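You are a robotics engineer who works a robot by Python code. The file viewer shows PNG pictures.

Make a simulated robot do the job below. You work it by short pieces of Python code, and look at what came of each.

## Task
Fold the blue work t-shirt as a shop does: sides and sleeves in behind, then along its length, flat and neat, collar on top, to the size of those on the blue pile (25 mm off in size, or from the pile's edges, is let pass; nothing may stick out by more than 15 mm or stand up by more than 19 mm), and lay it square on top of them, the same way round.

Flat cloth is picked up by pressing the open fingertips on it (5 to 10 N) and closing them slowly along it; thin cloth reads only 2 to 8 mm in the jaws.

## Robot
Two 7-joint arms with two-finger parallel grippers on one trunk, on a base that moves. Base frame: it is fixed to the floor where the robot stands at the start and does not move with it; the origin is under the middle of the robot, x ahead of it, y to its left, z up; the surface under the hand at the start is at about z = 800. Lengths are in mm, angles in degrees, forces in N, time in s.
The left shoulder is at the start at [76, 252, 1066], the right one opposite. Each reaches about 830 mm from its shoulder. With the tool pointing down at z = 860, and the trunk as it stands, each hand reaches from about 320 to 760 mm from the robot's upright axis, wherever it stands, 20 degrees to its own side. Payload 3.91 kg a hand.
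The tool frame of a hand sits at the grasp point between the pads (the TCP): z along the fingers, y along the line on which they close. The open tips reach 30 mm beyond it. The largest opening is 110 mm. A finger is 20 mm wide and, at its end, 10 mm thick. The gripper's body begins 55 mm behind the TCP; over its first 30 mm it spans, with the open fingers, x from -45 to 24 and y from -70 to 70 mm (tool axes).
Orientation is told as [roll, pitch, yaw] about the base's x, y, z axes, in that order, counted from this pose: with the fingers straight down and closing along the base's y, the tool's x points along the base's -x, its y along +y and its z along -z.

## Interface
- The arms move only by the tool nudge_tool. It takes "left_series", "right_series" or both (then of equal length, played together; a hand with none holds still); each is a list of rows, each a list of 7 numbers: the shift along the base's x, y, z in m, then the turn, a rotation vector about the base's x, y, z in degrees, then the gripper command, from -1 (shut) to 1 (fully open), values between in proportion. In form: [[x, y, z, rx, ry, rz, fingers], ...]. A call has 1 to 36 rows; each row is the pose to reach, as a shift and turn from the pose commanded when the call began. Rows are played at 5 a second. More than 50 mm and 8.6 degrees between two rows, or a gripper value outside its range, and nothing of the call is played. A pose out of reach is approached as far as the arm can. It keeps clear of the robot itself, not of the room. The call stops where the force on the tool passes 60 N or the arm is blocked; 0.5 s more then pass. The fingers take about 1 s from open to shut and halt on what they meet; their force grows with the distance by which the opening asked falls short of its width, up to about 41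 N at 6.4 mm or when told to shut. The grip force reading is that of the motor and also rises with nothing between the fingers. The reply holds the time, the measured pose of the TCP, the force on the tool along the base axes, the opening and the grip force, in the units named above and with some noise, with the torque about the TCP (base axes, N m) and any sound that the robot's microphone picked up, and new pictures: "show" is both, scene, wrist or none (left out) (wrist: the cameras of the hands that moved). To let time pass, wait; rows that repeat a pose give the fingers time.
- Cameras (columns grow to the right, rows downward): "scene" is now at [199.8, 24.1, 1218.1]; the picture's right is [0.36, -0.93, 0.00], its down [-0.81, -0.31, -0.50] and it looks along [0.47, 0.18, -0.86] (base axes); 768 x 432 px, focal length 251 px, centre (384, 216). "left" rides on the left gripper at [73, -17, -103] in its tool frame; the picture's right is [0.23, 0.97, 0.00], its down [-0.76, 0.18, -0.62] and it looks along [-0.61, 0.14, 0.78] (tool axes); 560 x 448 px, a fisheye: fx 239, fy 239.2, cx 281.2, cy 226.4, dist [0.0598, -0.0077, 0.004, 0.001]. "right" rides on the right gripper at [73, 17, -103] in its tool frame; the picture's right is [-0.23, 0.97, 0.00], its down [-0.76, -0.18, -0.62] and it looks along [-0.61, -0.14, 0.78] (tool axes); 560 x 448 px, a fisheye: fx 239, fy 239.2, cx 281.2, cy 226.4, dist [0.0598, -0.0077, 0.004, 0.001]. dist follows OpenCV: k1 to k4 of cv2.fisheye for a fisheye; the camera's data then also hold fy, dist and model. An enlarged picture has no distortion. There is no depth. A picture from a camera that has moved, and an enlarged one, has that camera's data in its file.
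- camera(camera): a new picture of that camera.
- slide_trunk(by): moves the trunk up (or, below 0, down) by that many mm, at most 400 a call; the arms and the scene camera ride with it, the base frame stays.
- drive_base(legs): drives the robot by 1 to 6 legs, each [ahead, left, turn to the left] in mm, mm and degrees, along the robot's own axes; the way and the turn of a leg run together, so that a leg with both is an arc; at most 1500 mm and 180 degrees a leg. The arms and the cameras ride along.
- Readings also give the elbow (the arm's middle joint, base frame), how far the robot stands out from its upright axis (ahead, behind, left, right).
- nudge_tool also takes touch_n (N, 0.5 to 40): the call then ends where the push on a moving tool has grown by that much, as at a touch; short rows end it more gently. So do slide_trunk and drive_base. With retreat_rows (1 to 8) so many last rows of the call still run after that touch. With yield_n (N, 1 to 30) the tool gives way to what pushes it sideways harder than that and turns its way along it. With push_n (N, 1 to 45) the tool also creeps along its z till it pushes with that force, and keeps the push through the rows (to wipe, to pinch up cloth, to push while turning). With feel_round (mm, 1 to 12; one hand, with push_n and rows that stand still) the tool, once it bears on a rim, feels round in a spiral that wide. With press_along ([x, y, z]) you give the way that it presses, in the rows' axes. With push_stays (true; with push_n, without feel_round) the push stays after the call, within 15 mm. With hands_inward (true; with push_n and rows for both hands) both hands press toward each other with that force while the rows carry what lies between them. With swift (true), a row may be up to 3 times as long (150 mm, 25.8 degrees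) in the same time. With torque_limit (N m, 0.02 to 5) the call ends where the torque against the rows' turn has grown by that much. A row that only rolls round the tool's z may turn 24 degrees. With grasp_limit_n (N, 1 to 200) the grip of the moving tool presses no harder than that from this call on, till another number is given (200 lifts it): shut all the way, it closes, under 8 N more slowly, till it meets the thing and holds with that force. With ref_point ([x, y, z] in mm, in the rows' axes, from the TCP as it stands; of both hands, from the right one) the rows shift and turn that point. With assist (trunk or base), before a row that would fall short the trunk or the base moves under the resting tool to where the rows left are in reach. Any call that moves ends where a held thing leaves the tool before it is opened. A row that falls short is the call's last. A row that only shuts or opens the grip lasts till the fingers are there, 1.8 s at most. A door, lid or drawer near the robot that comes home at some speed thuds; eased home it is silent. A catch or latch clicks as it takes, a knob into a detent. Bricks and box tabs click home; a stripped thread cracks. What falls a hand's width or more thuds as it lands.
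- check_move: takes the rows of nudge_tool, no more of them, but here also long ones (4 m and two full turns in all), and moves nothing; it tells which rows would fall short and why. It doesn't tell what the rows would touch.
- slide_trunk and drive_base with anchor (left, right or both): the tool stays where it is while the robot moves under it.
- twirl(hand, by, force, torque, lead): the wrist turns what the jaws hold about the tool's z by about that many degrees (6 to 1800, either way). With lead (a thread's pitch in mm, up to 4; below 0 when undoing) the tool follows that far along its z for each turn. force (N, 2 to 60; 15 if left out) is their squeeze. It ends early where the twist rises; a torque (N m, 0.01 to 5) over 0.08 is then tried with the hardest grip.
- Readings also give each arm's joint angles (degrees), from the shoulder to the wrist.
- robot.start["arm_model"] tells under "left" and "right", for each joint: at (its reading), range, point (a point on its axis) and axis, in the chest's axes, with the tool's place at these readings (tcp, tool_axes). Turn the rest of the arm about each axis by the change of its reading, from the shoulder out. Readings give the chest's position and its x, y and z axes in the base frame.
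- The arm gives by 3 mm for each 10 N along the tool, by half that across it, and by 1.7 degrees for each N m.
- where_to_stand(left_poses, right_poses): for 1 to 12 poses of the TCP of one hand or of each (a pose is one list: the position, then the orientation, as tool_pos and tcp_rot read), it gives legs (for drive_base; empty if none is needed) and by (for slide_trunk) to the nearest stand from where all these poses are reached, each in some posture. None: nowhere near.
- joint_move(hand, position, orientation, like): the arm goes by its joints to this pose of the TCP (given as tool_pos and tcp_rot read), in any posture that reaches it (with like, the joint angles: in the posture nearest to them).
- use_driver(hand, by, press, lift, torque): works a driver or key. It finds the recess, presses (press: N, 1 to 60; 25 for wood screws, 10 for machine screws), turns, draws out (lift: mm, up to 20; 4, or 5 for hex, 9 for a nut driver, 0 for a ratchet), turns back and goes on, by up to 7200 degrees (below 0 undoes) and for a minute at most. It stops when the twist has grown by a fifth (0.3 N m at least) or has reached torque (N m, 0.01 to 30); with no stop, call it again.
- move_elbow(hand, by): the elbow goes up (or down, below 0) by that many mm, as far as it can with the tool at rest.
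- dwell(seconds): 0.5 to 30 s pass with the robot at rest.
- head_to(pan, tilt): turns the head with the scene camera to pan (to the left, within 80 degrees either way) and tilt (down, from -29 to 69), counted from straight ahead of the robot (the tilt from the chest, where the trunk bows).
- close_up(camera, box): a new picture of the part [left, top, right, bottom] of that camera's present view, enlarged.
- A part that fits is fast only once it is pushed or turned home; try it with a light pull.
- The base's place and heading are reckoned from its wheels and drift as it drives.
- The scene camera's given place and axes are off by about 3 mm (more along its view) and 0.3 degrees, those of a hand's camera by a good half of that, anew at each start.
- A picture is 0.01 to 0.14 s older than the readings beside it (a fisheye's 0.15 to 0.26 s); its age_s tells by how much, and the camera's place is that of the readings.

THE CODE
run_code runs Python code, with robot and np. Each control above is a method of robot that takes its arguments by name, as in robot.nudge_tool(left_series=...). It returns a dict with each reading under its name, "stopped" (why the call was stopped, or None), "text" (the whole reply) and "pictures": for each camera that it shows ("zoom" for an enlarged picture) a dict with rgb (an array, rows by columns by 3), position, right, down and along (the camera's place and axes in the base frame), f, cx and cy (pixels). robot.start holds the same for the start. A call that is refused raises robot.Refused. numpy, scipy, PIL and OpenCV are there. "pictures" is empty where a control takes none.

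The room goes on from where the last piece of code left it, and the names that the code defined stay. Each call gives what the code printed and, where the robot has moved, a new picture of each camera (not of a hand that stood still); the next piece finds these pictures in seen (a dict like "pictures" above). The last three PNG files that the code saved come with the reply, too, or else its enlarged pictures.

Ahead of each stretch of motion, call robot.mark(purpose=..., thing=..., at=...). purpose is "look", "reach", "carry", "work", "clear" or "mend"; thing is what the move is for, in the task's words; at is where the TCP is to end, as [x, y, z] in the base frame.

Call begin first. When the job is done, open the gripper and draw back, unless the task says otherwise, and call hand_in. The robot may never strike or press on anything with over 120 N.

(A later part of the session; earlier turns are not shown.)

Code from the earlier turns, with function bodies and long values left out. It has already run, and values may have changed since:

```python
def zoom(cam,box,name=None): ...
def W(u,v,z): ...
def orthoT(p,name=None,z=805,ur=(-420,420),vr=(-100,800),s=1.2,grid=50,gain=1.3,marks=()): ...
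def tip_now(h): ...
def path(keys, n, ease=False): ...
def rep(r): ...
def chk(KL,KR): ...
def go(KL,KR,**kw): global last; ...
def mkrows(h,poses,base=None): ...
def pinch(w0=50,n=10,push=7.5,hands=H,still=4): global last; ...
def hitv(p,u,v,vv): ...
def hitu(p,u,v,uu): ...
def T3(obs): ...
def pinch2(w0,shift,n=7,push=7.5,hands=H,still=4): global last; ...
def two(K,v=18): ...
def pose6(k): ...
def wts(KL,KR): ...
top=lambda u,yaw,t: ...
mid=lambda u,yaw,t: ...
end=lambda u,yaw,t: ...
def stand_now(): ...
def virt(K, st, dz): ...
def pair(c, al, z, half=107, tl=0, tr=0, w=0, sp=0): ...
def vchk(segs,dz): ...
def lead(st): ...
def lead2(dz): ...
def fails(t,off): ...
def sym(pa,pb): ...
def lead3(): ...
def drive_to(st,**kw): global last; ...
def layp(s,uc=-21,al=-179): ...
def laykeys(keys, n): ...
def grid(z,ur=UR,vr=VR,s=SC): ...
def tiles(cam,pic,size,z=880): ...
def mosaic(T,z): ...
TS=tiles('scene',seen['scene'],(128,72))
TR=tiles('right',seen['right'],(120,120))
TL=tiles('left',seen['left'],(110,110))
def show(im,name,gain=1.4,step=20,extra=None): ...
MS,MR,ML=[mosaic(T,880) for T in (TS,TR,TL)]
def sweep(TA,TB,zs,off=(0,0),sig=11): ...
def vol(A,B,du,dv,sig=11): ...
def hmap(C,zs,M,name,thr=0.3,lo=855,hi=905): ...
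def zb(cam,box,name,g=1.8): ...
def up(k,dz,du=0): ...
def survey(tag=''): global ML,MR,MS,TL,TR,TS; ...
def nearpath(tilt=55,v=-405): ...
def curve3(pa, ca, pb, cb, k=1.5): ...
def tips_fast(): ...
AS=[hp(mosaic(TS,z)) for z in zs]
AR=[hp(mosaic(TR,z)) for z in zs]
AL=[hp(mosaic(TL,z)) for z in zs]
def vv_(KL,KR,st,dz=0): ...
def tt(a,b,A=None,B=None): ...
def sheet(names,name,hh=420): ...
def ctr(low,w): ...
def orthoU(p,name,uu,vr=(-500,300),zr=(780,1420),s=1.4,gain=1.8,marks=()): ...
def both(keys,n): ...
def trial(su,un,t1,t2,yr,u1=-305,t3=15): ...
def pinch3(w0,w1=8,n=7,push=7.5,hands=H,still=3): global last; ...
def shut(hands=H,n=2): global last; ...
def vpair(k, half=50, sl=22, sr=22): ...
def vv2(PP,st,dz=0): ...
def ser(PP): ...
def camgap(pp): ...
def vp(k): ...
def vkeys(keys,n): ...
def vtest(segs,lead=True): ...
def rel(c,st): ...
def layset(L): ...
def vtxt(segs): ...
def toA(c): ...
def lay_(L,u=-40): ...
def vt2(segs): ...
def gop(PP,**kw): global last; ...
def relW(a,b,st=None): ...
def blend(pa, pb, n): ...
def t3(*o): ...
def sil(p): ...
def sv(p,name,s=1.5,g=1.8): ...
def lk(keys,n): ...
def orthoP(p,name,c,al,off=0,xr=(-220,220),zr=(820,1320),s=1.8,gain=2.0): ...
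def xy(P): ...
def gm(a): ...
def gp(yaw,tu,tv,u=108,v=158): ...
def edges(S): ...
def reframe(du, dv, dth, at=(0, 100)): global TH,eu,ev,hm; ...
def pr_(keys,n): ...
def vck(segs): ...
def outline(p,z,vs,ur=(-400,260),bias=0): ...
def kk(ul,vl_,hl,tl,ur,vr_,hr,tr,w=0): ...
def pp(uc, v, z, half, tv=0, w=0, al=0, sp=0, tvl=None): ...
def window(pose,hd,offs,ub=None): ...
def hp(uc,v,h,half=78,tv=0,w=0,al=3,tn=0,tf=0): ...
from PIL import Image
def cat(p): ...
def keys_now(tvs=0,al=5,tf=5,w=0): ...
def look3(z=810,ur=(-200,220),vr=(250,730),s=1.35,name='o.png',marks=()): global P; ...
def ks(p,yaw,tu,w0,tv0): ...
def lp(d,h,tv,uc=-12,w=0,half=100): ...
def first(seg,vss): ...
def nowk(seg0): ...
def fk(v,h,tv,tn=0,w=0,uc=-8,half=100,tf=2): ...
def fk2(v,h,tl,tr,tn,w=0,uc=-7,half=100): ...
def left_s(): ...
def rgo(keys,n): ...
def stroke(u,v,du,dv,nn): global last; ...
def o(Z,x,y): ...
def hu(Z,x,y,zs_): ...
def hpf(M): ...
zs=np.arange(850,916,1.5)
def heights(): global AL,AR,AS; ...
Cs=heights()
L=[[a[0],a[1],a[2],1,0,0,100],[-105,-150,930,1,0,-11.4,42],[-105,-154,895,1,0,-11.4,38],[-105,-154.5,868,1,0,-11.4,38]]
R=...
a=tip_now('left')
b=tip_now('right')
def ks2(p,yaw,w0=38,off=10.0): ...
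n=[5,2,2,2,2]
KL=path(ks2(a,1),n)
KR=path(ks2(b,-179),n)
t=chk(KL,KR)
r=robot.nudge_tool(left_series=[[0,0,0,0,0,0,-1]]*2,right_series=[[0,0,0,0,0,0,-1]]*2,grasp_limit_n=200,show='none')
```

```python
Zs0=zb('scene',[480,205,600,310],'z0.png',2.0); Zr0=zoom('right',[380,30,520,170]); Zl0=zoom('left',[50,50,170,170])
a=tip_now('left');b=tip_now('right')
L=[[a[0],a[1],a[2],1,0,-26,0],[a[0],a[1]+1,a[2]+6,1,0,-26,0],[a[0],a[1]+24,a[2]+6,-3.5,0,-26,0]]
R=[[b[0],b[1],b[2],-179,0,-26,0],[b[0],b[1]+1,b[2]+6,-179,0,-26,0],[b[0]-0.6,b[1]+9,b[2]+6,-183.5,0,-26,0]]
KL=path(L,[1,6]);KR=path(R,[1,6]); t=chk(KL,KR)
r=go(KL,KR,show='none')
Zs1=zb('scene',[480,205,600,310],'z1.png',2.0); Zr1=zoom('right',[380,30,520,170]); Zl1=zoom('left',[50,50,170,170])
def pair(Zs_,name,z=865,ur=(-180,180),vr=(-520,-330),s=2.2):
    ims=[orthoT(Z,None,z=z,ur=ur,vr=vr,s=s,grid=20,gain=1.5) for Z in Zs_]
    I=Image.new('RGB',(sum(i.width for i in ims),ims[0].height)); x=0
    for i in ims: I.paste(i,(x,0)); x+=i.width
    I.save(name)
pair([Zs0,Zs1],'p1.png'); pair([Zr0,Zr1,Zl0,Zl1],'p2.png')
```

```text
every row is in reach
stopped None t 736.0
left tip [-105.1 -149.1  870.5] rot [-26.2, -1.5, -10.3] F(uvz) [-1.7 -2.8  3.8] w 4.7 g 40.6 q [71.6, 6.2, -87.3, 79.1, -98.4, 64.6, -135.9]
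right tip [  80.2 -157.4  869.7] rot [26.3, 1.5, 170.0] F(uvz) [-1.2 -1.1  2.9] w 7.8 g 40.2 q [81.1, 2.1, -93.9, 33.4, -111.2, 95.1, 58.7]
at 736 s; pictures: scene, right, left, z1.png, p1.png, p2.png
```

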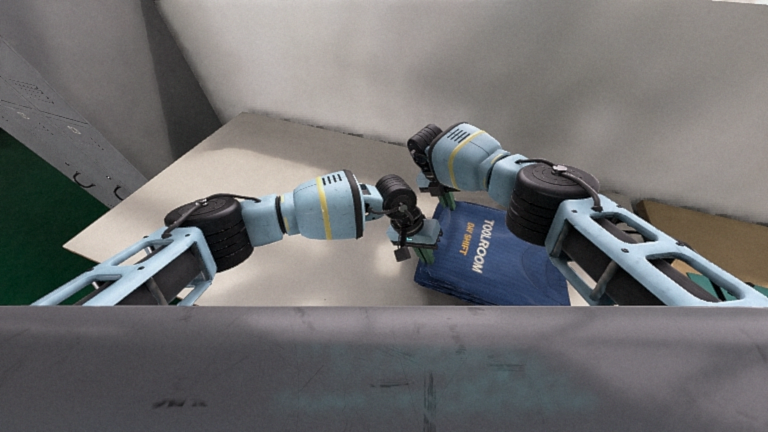

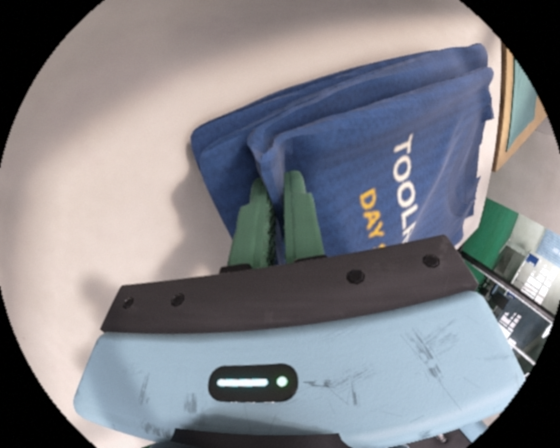

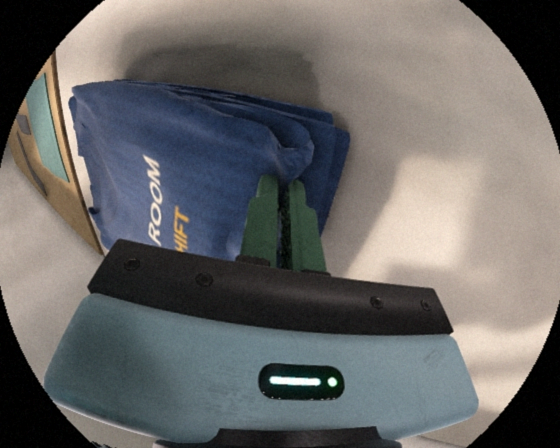

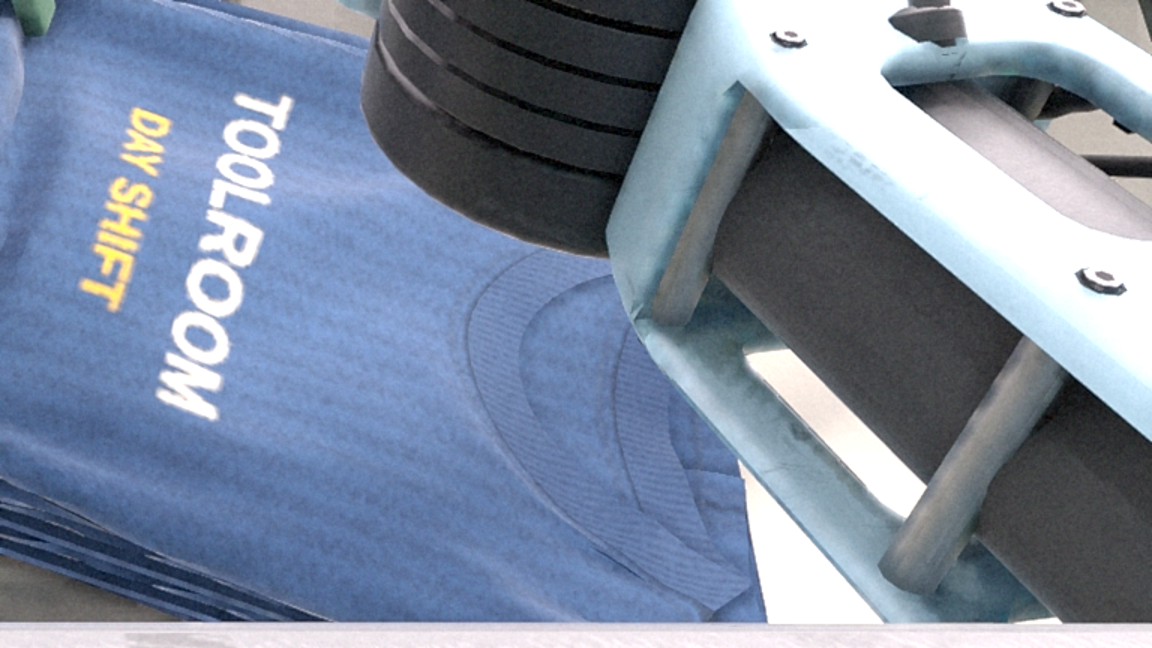

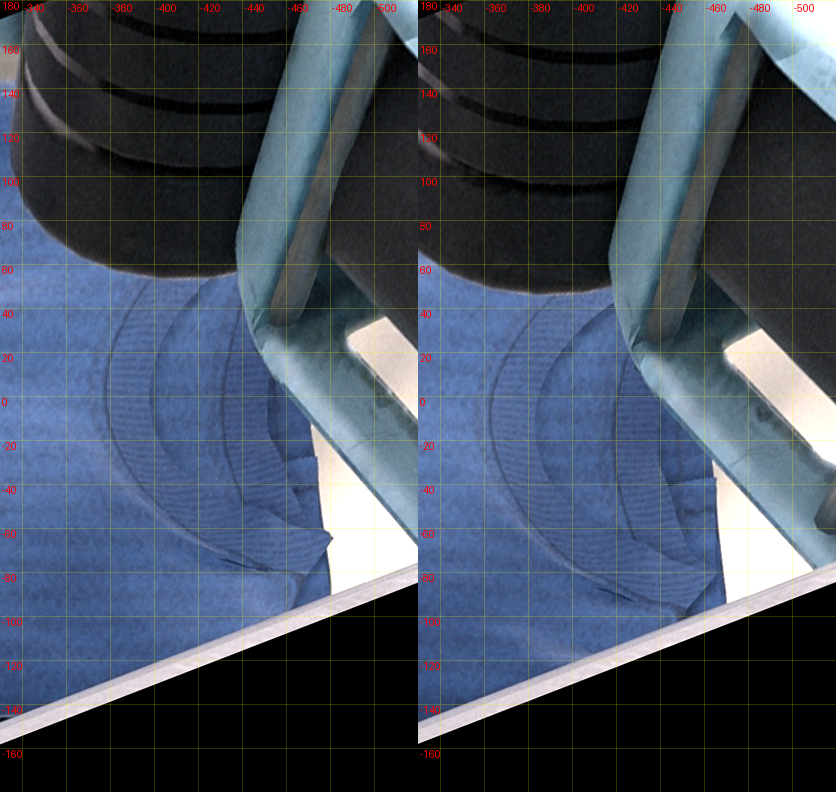

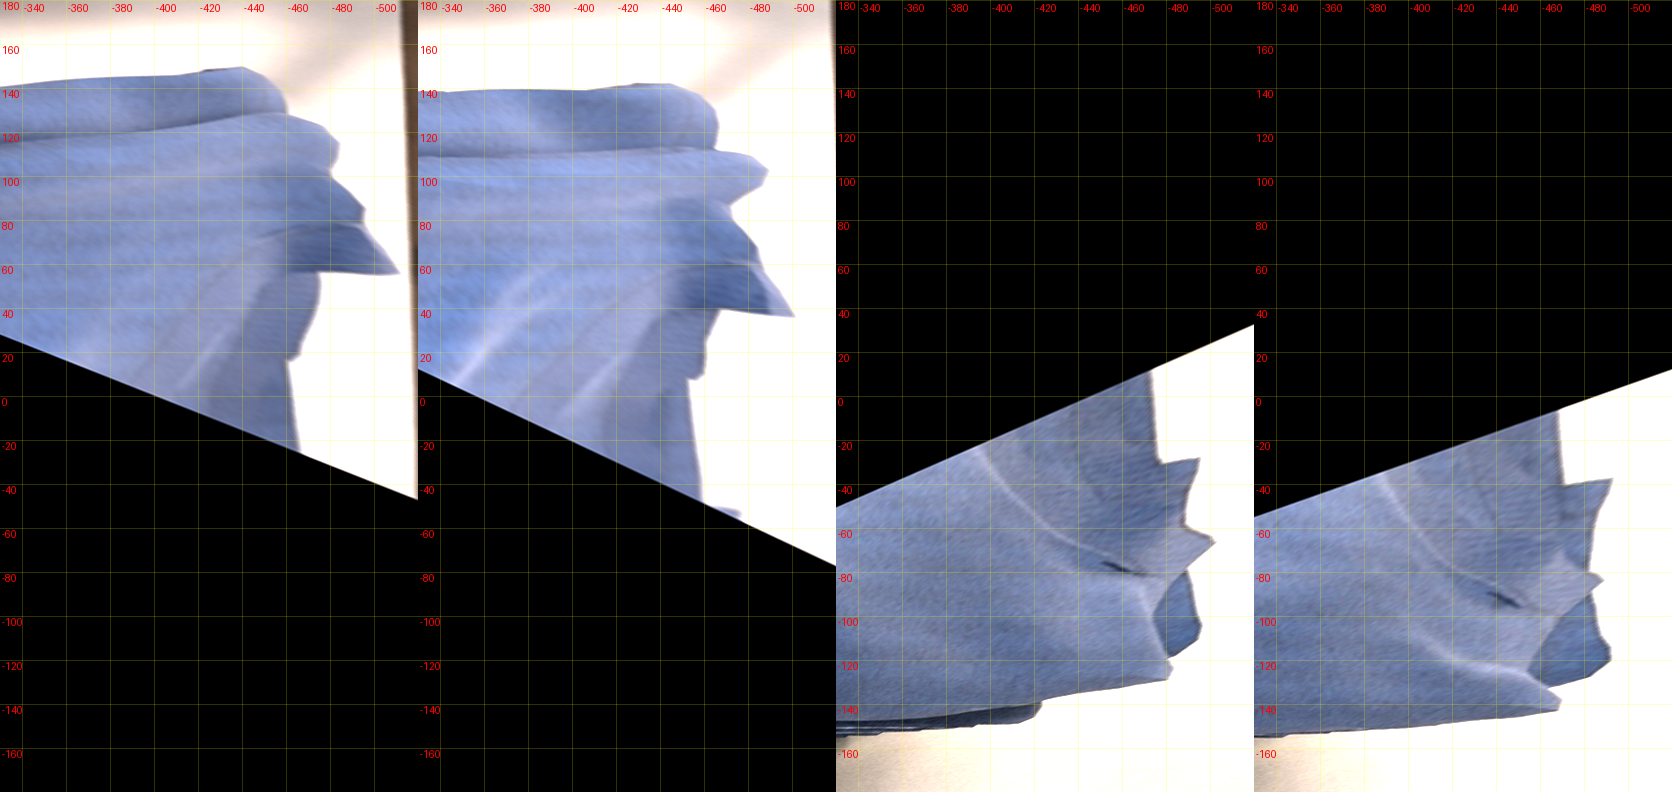

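```python
a=tip_now('left');b=tip_now('right')
L=[[a[0],a[1],a[2],-3.5,0,-26,0],[a[0],a[1]+2,a[2]+4,-3.5,0,-26,0],[a[0],a[1]+14,a[2]+4,-6.5,0,-26,0]]
R=[[b[0],b[1],b[2],-183.5,0,-26,0],[b[0],b[1],b[2]+4,-183.5,0,-25,0],[b[0]-1.0,b[1]+3,b[2]+4,-186.5,0,-24,0]]
KL=path(L,[1,4]);KR=path(R,[1,4]); t=chk(KL,KR)
r=go(KL,KR,show='none')
Zs2=zb('scene',[480,205,600,310],'z1.png',2.0); Zr2=zoom('right',[380,30,520,170]); Zl2=zoom('left',[50,50,170,170])
pair([Zs0,Zs1,Zs2],'p1.png'); pair([Zr0,Zr2,Zl0,Zl2],'p2.png')
```

```text
every row is in reach
stopped None t 737.5
left tip [-105.  -133.8  874.1] rot [-25.5, -2.9, -12.9] F(uvz) [-1.2 -2.2  1.8] w 4.4 g 41.0 q [72.2, 8.3, -87.2, 80.7, -98.0, 65.2, -139.2]
right tip [  78.8 -153.7  872.9] rot [23.3, 2.7, 166.8] F(uvz) [-0.6 -0.2  1.8] w 7.5 g 39.1 q [81.4, 5.3, -92.4, 39.3, -110.5, 94.5, 64.5]
at 738 s; pictures: scene, right, left, z1.png, p1.png, p2.png
```

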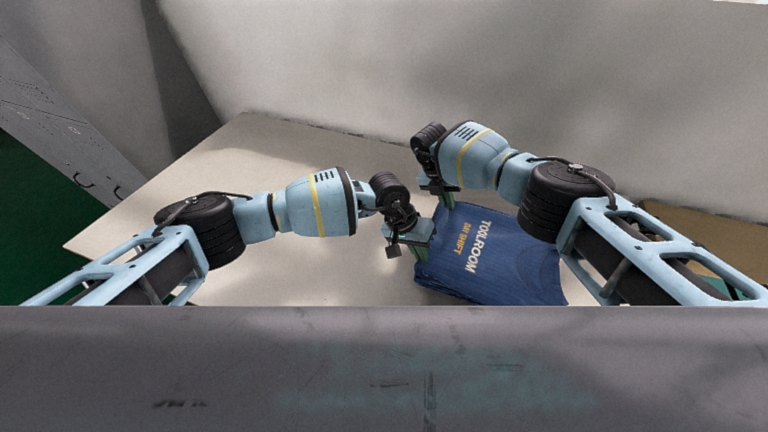

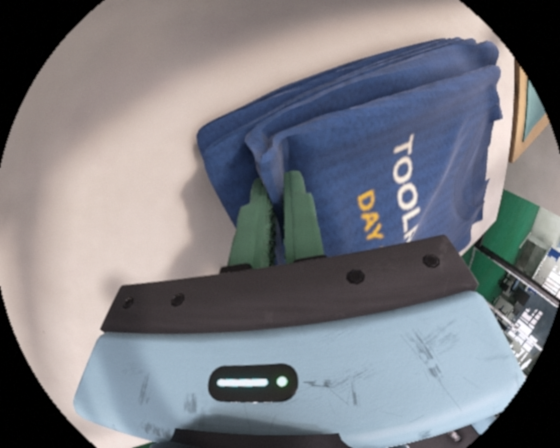

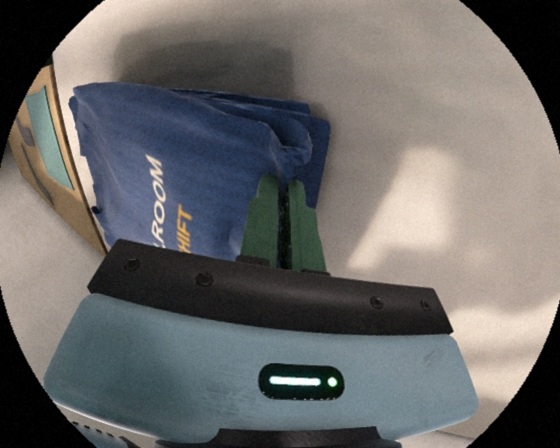

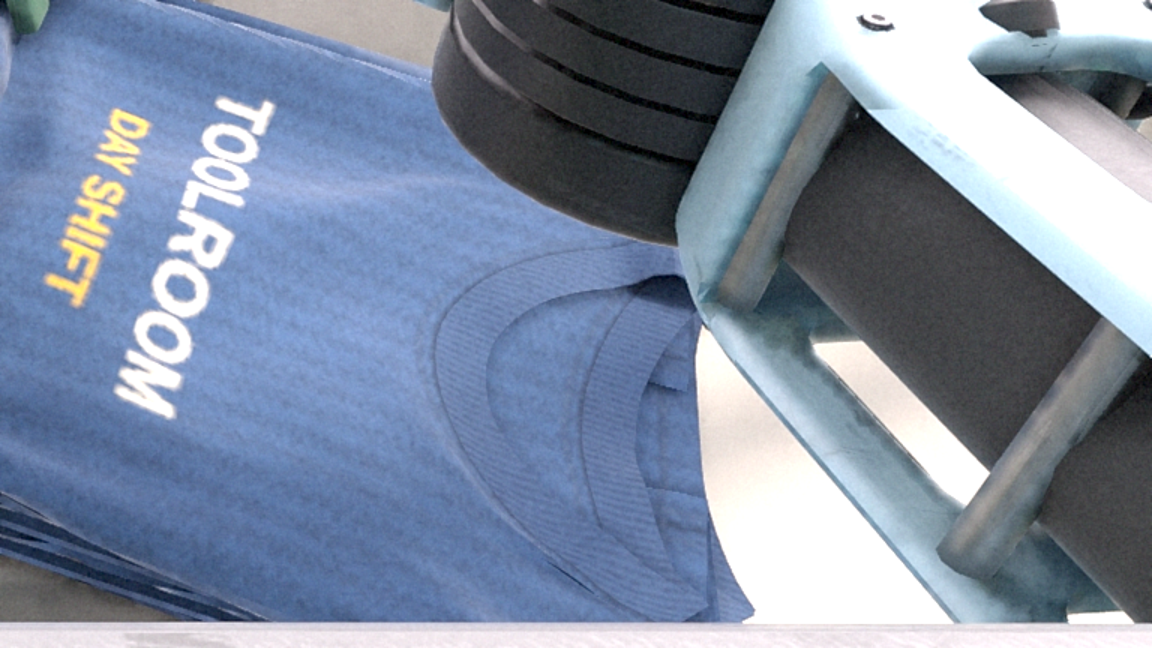

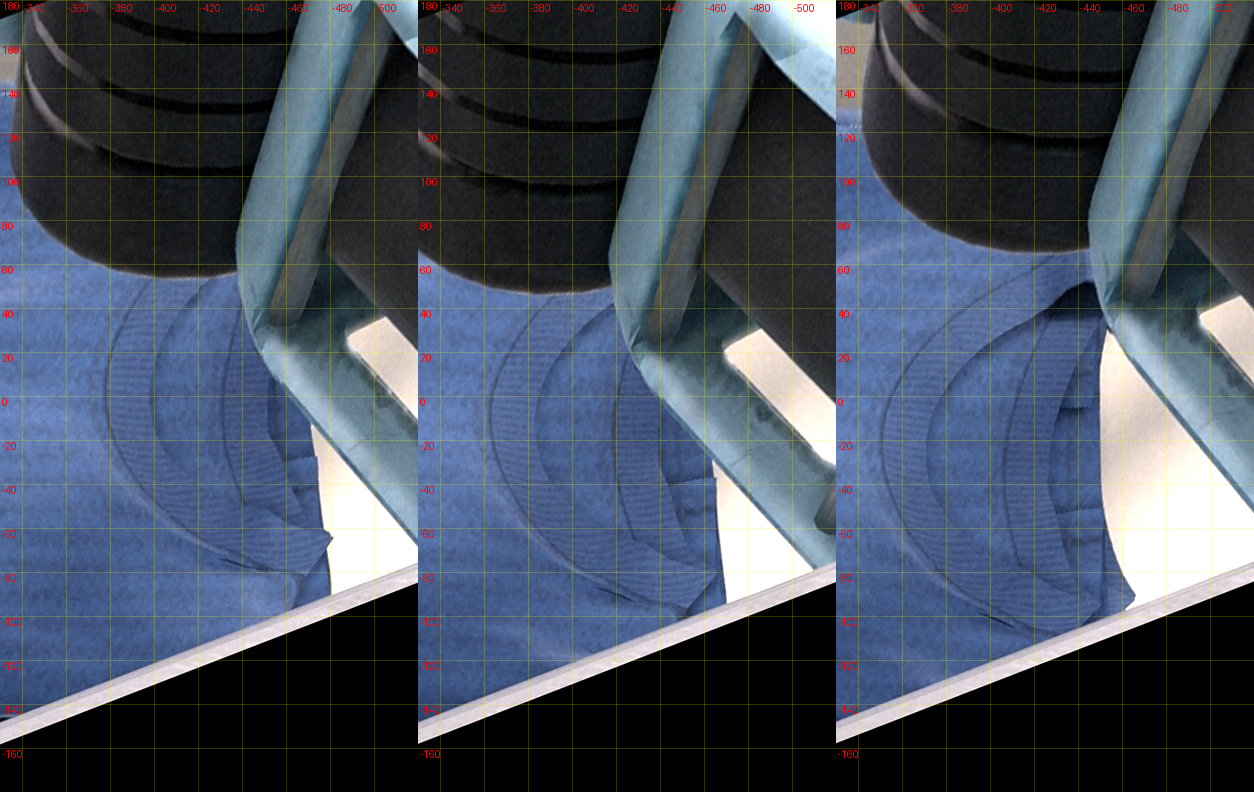

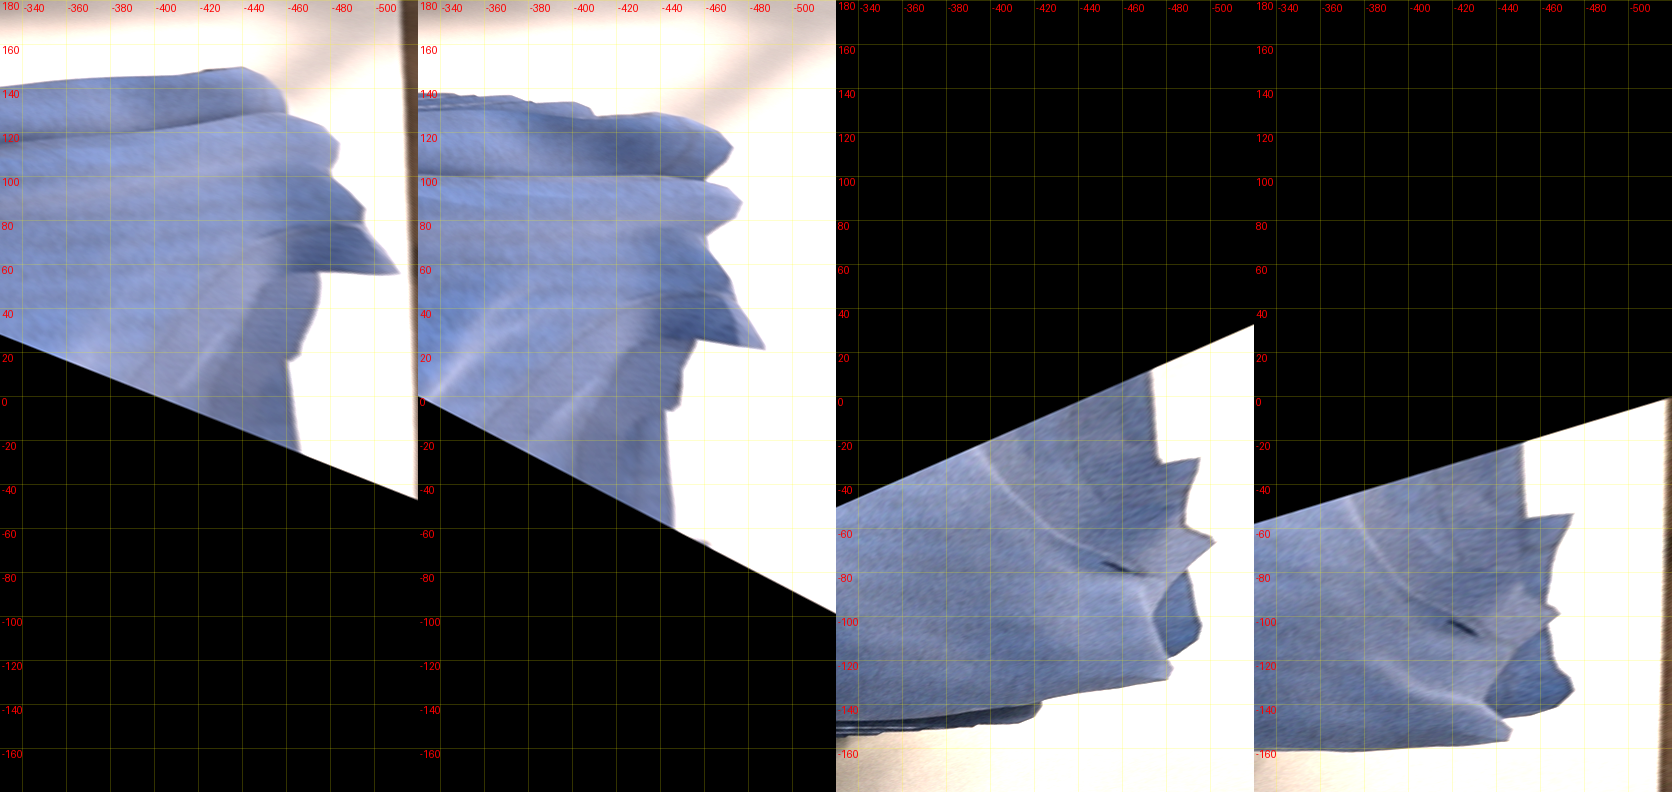

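```python
a=tip_now('left');b=tip_now('right')
L=[[a[0],a[1],a[2],-6.5,0,-26,0],[a[0],a[1]+5,a[2]-1,-6.5,0,-26,22],[a[0],a[1]+24,a[2]+9,-6.5,0,-20,22],[a[0],a[1]+34,a[2]+40,-4,0,-10,22],[-112,-150,965,0.8,2,0,28]]
R=[[b[0],b[1],b[2],-186.5,0,-24,0],[b[0],b[1]+4,b[2]-1,-186.5,0,-22,24],[b[0],b[1]+24,b[2]+9,-186.5,0,-14,24],[b[0],b[1]+34,b[2]+40,-184,2,-6,24],[70,-160,965,-179.2,2,0,28]]
n=[3,3,2,3]
KL=path(L,n);KR=path(R,n); t=chk(KL,KR)
robot.mark(purpose='clear',thing='fold of the folded blue work t-shirt',at=[float(x) for x in W(-112,-150,995)])
r=go(KL,KR,show='none')
look3(z=876,ur=(-220,200),vr=(-530,-50),name='o1.png')
robot.mark(purpose='mend',thing='shoulders of the folded blue work t-shirt',at=[float(x) for x in W(-112,-400,995)])
s=stand_now(); drive_to([-507,-428,21])
look3(z=874,ur=(-220,200),vr=(-530,-50))
```

```text
every row is in reach
stopped None t 740.6
left tip [-111.9 -149.4  964.1] rot [0.1, -2.1, -6.4] F(uvz) [-0.9 -0.6  0.5] w 28.2 g 0.1 q [88.4, -4.9, -91.8, 83.2, -101.5, 87.3, -111.9]
right tip [  69.9 -160.   964.4] rot [0.2, 2.0, 173.6] F(uvz) [-1.3  0.5  0.1] w 26.8 g 0.1 q [85.1, 29.6, -81.4, 77.3, -103.4, 89.0, 67.3]
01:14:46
leg [ -93.9 -233.6   -0.3]
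stopped None t 743.6
left tip [-116.5 -405.7  964. ] rot [0.1, -2.1, -6.6] F(uvz) [-0.8 -0.4  0.5] w 28.2 g 0.0 q [88.4, -4.8, -91.8, 83.2, -101.5, 87.2, -112.0]
right tip [  65.1 -417.4  964.3] rot [0.3, 2.0, 173.4] F(uvz) [-1.2  0.4  0.1] w 26.8 g 0.1 q [85.1, 29.6, -81.4, 77.3, -103.4, 89.0, 67.3]
stand [-506.  -434.7   21.2]
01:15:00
at 744 s; pictures: scene, right, left, o1.png, o.png
```

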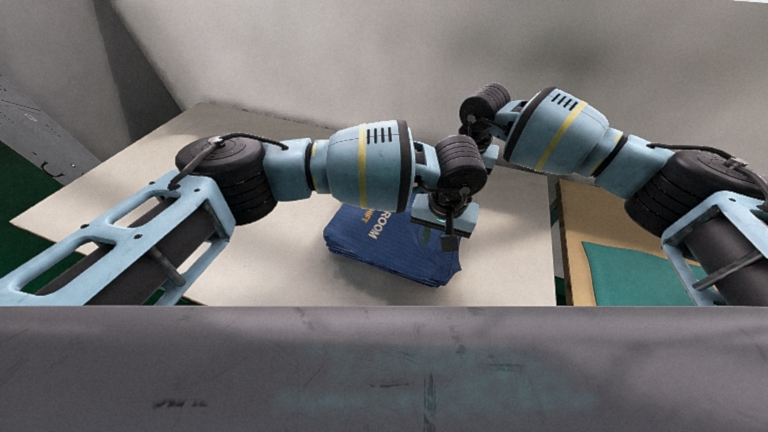

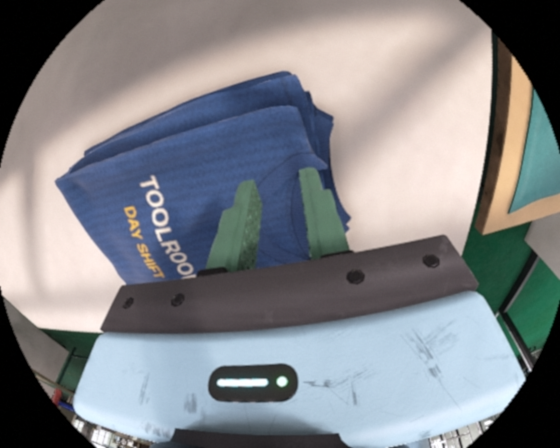

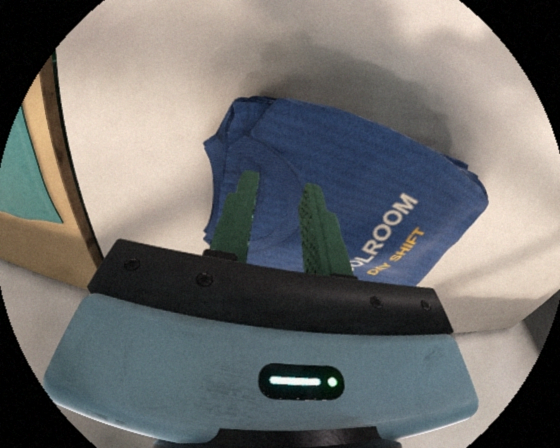

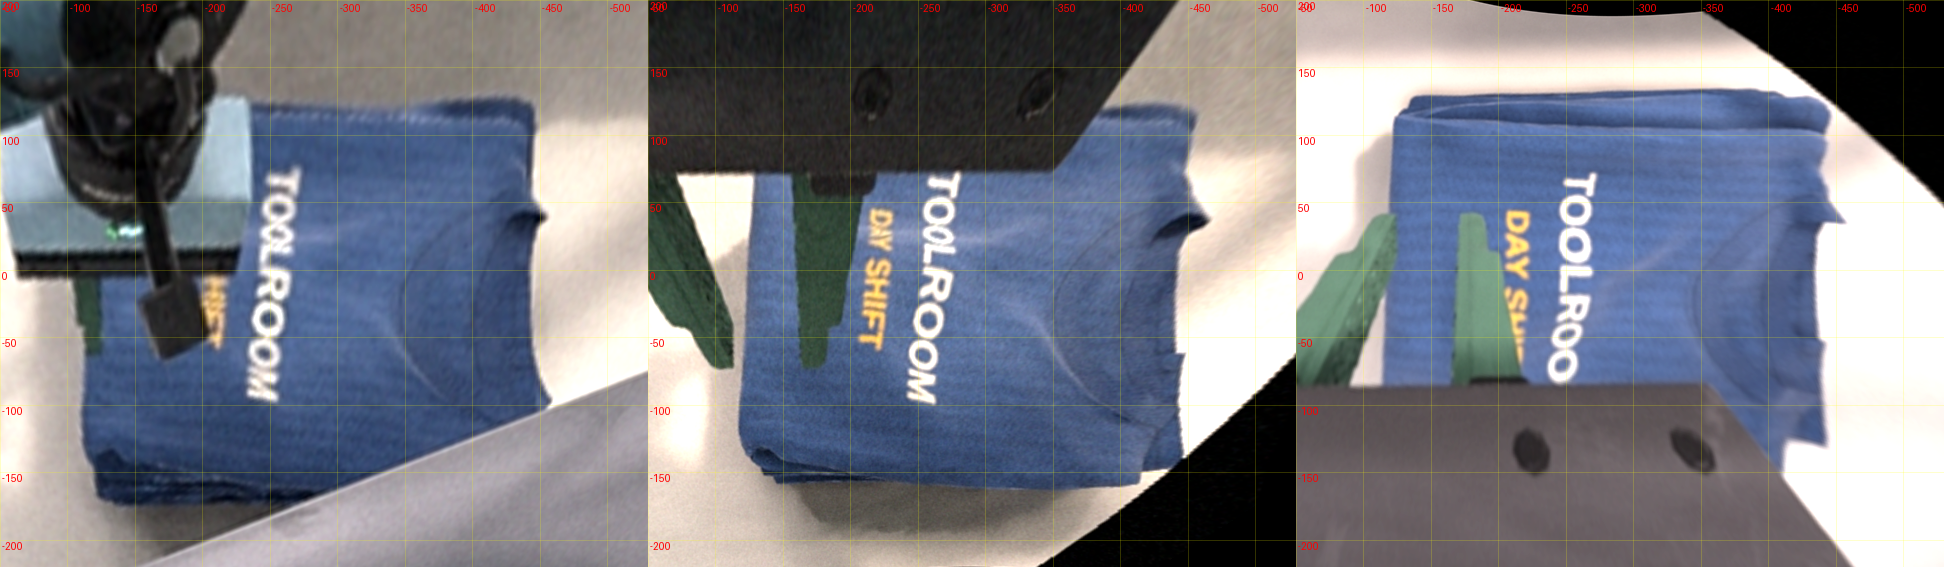

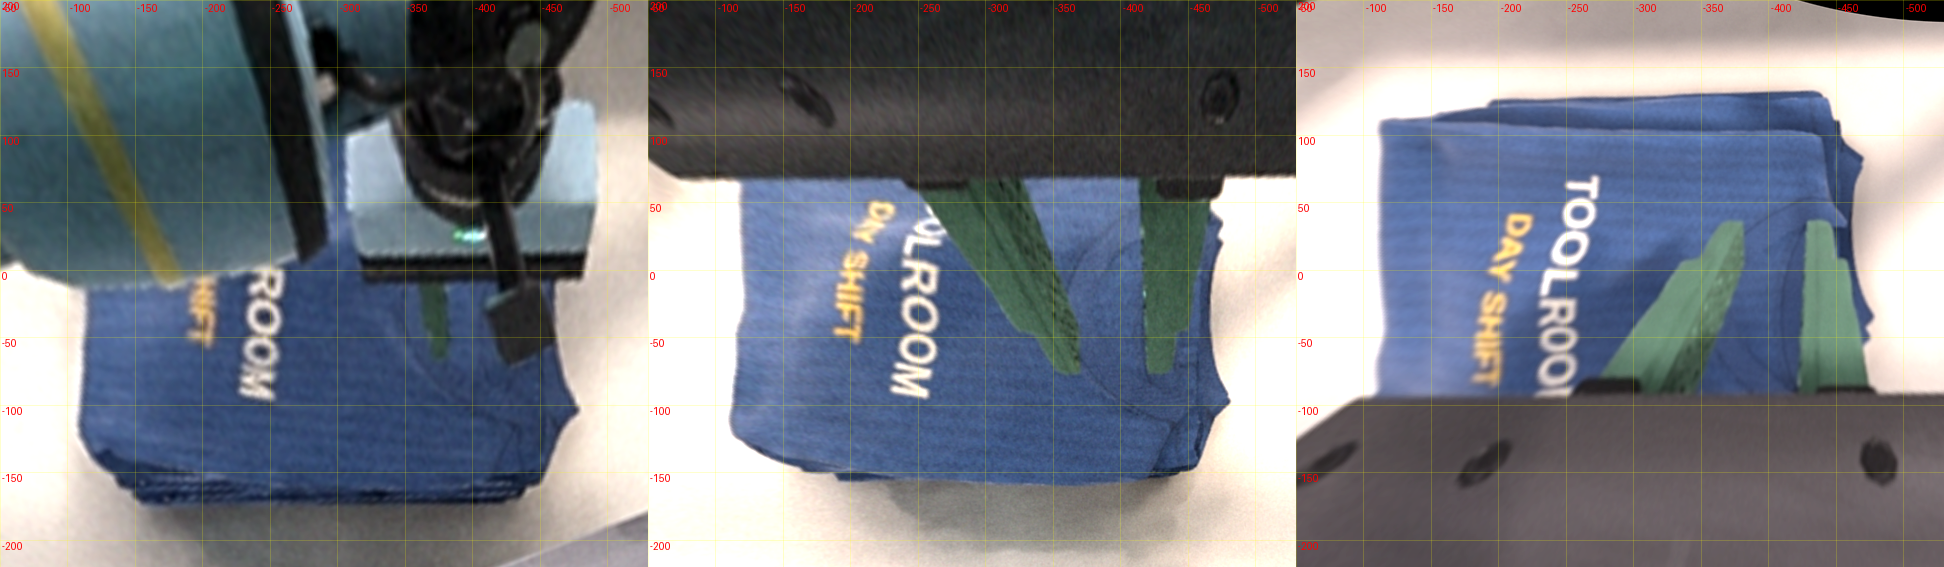

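```python
Za=zb('left',[190,80,330,220],'a.png',2.1);Zb=zb('right',[235,55,365,185],'b.png',1.5)
pair([Za,Zb],'p1.png',z=870,ur=(-180,160),vr=(-500,-340),s=3)
```

```text
at 744 s; pictures: a.png, b.png, p1.png
```

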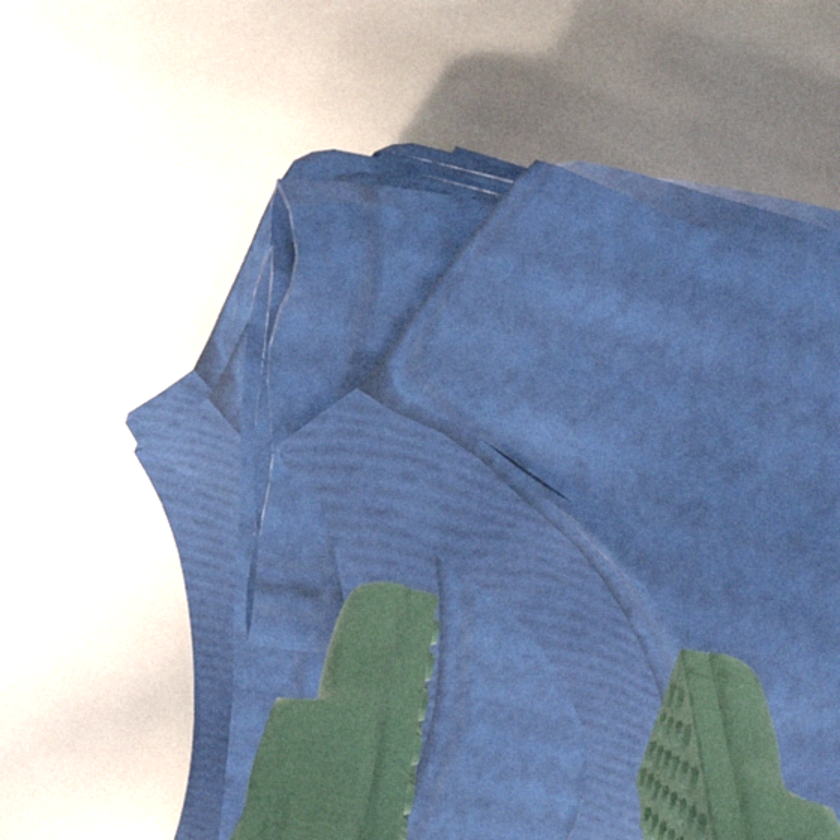

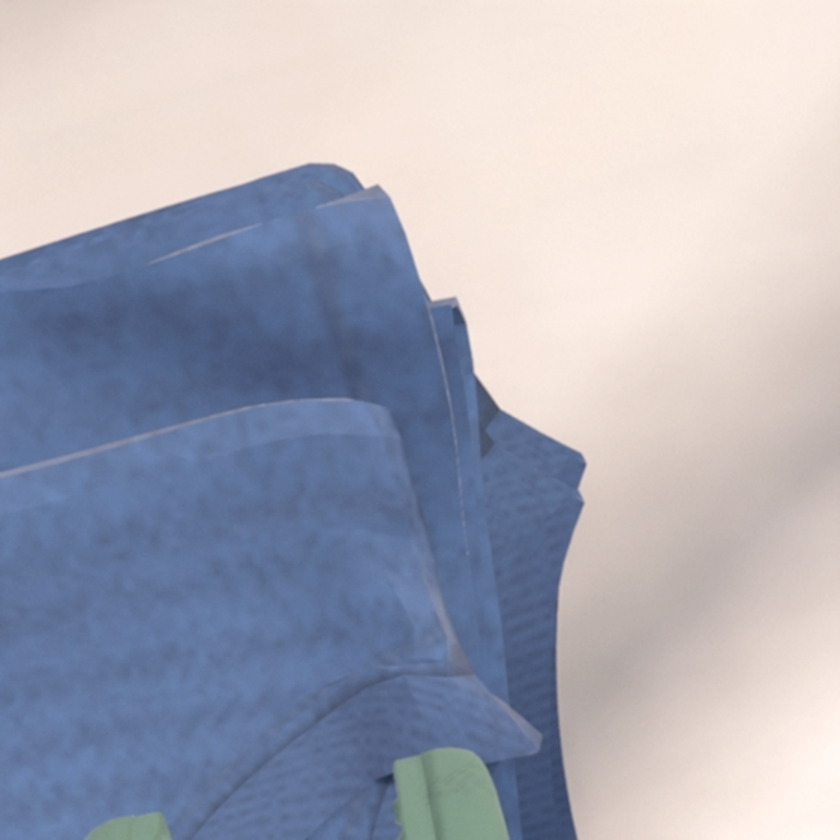

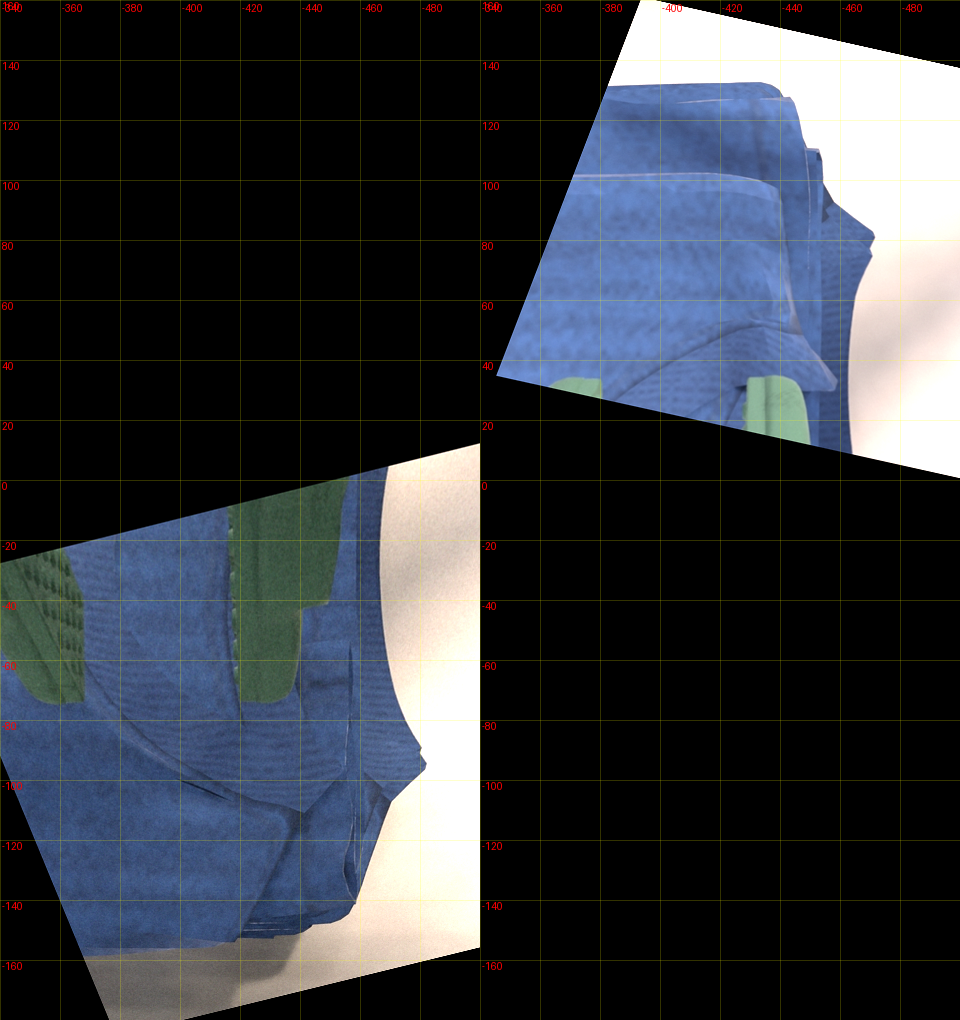

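```python
a=tip_now('left');b=tip_now('right')
L=[[a[0],a[1],a[2],0.8,2,0,28],[-130,-414,905,0.8,3,-3,2],[-130,-414,868,0.8,3,-3,2]]
R=[[b[0],b[1],b[2],-179.2,2,0,27],[80,-428,905,-179.2,0,0,2],[80,-428,869,-179.2,0,0,2]]
KL=path(L,[3,3]);KR=path(R,[3,3]); t=chk(KL,KR)
print(vck([(tuple(stand_now()),0,[([-104,-456,866,0.8,3,-3,2],[107,-450,866,-179.2,0,0,2])])]))
robot.mark(purpose='mend',thing='shoulders of the folded blue work t-shirt',at=[float(x) for x in W(-104,-454,896)])
r=go(KL,KR,show='none')
def drows(du,dv,n=7,still=4):
    d=(W(du,dv,0)-W(0,0,0))/1000
    return [[0,0,0,0,0,0,2/55-1]]*still+[[float(d[0]*f),float(d[1]*f),0,0,0,0,2/55-1] for f in np.linspace(0,1,n+1)[1:]]
r=robot.nudge_tool(left_series=drows(25,-40),right_series=drows(26,-21),push_n=2.5,show='none'); last=r; rep(r)
a=tip_now('left');b=tip_now('right')
L=[[a[0],a[1],a[2],0.8,3,-3,2],[a[0],a[1],905,0.8,3,-3,2],[-112,-425,975,0.8,2,-2,40]]
R=[[b[0],b[1],b[2],-179.2,0,0,2],[b[0],b[1],905,-179.2,0,0,2],[90,-425,975,-179.2,2,0,40]]
r=go(path(L,[2,3]),path(R,[2,3]),show='none')
look3(z=876,ur=(-220,200),vr=(-530,-50))
Za=zb('left',[200,80,350,230],'a.png',2.1);Zb=zb('right',[225,65,365,205],'b.png',1.5)
```

```text
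every row is in reach
every row is in reach
stopped None t 745.1
left tip [-129.9 -413.6  868.3] rot [-3.1, -2.7, -6.5] F(uvz) [-0.9 -0.4  0.9] w 0.0 g 30.5 q [79.4, -4.2, -98.4, 81.2, -108.9, 76.8, -112.0]
right tip [  79.9 -427.9  869.4] rot [0.1, -0.1, 173.7] F(uvz) [-0.9  0.3  0.6] w 0.0 g 28.5 q [77.7, 26.2, -83.3, 64.8, -105.5, 80.1, 59.1]
stopped None t 747.7
left tip [-105.7 -454.1  866.8] rot [-3.0, -2.7, -6.5] F(uvz) [-1.3  0.   1.3] w 0.0 g 30.3 q [78.7, -13.1, -97.9, 68.4, -107.6, 76.3, -116.1]
right tip [ 106.2 -449.2  865.4] rot [0.0, -0.2, 173.6] F(uvz) [-1.4  0.4  0.6] w 0.0 g 28.9 q [77.8, 26.0, -82.7, 58.2, -104.5, 79.1, 52.7]
stopped None t 750.0
left tip [-112.3 -424.   975.1] rot [-2.1, -2.4, -5.9] F(uvz) [-1.  -0.4  0.6] w 40.2 g 0.0 q [89.1, -6.7, -90.8, 81.6, -100.3, 86.2, -111.5]
right tip [  89.2 -423.5  974.7] rot [-0.1, 2.2, 173.6] F(uvz) [-1.1  0.5  0.2] w 40.3 g 0.0 q [86.2, 28.9, -80.4, 72.0, -102.9, 89.2, 62.5]
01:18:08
at 750 s; pictures: scene, right, left, o.png, a.png, b.png
```

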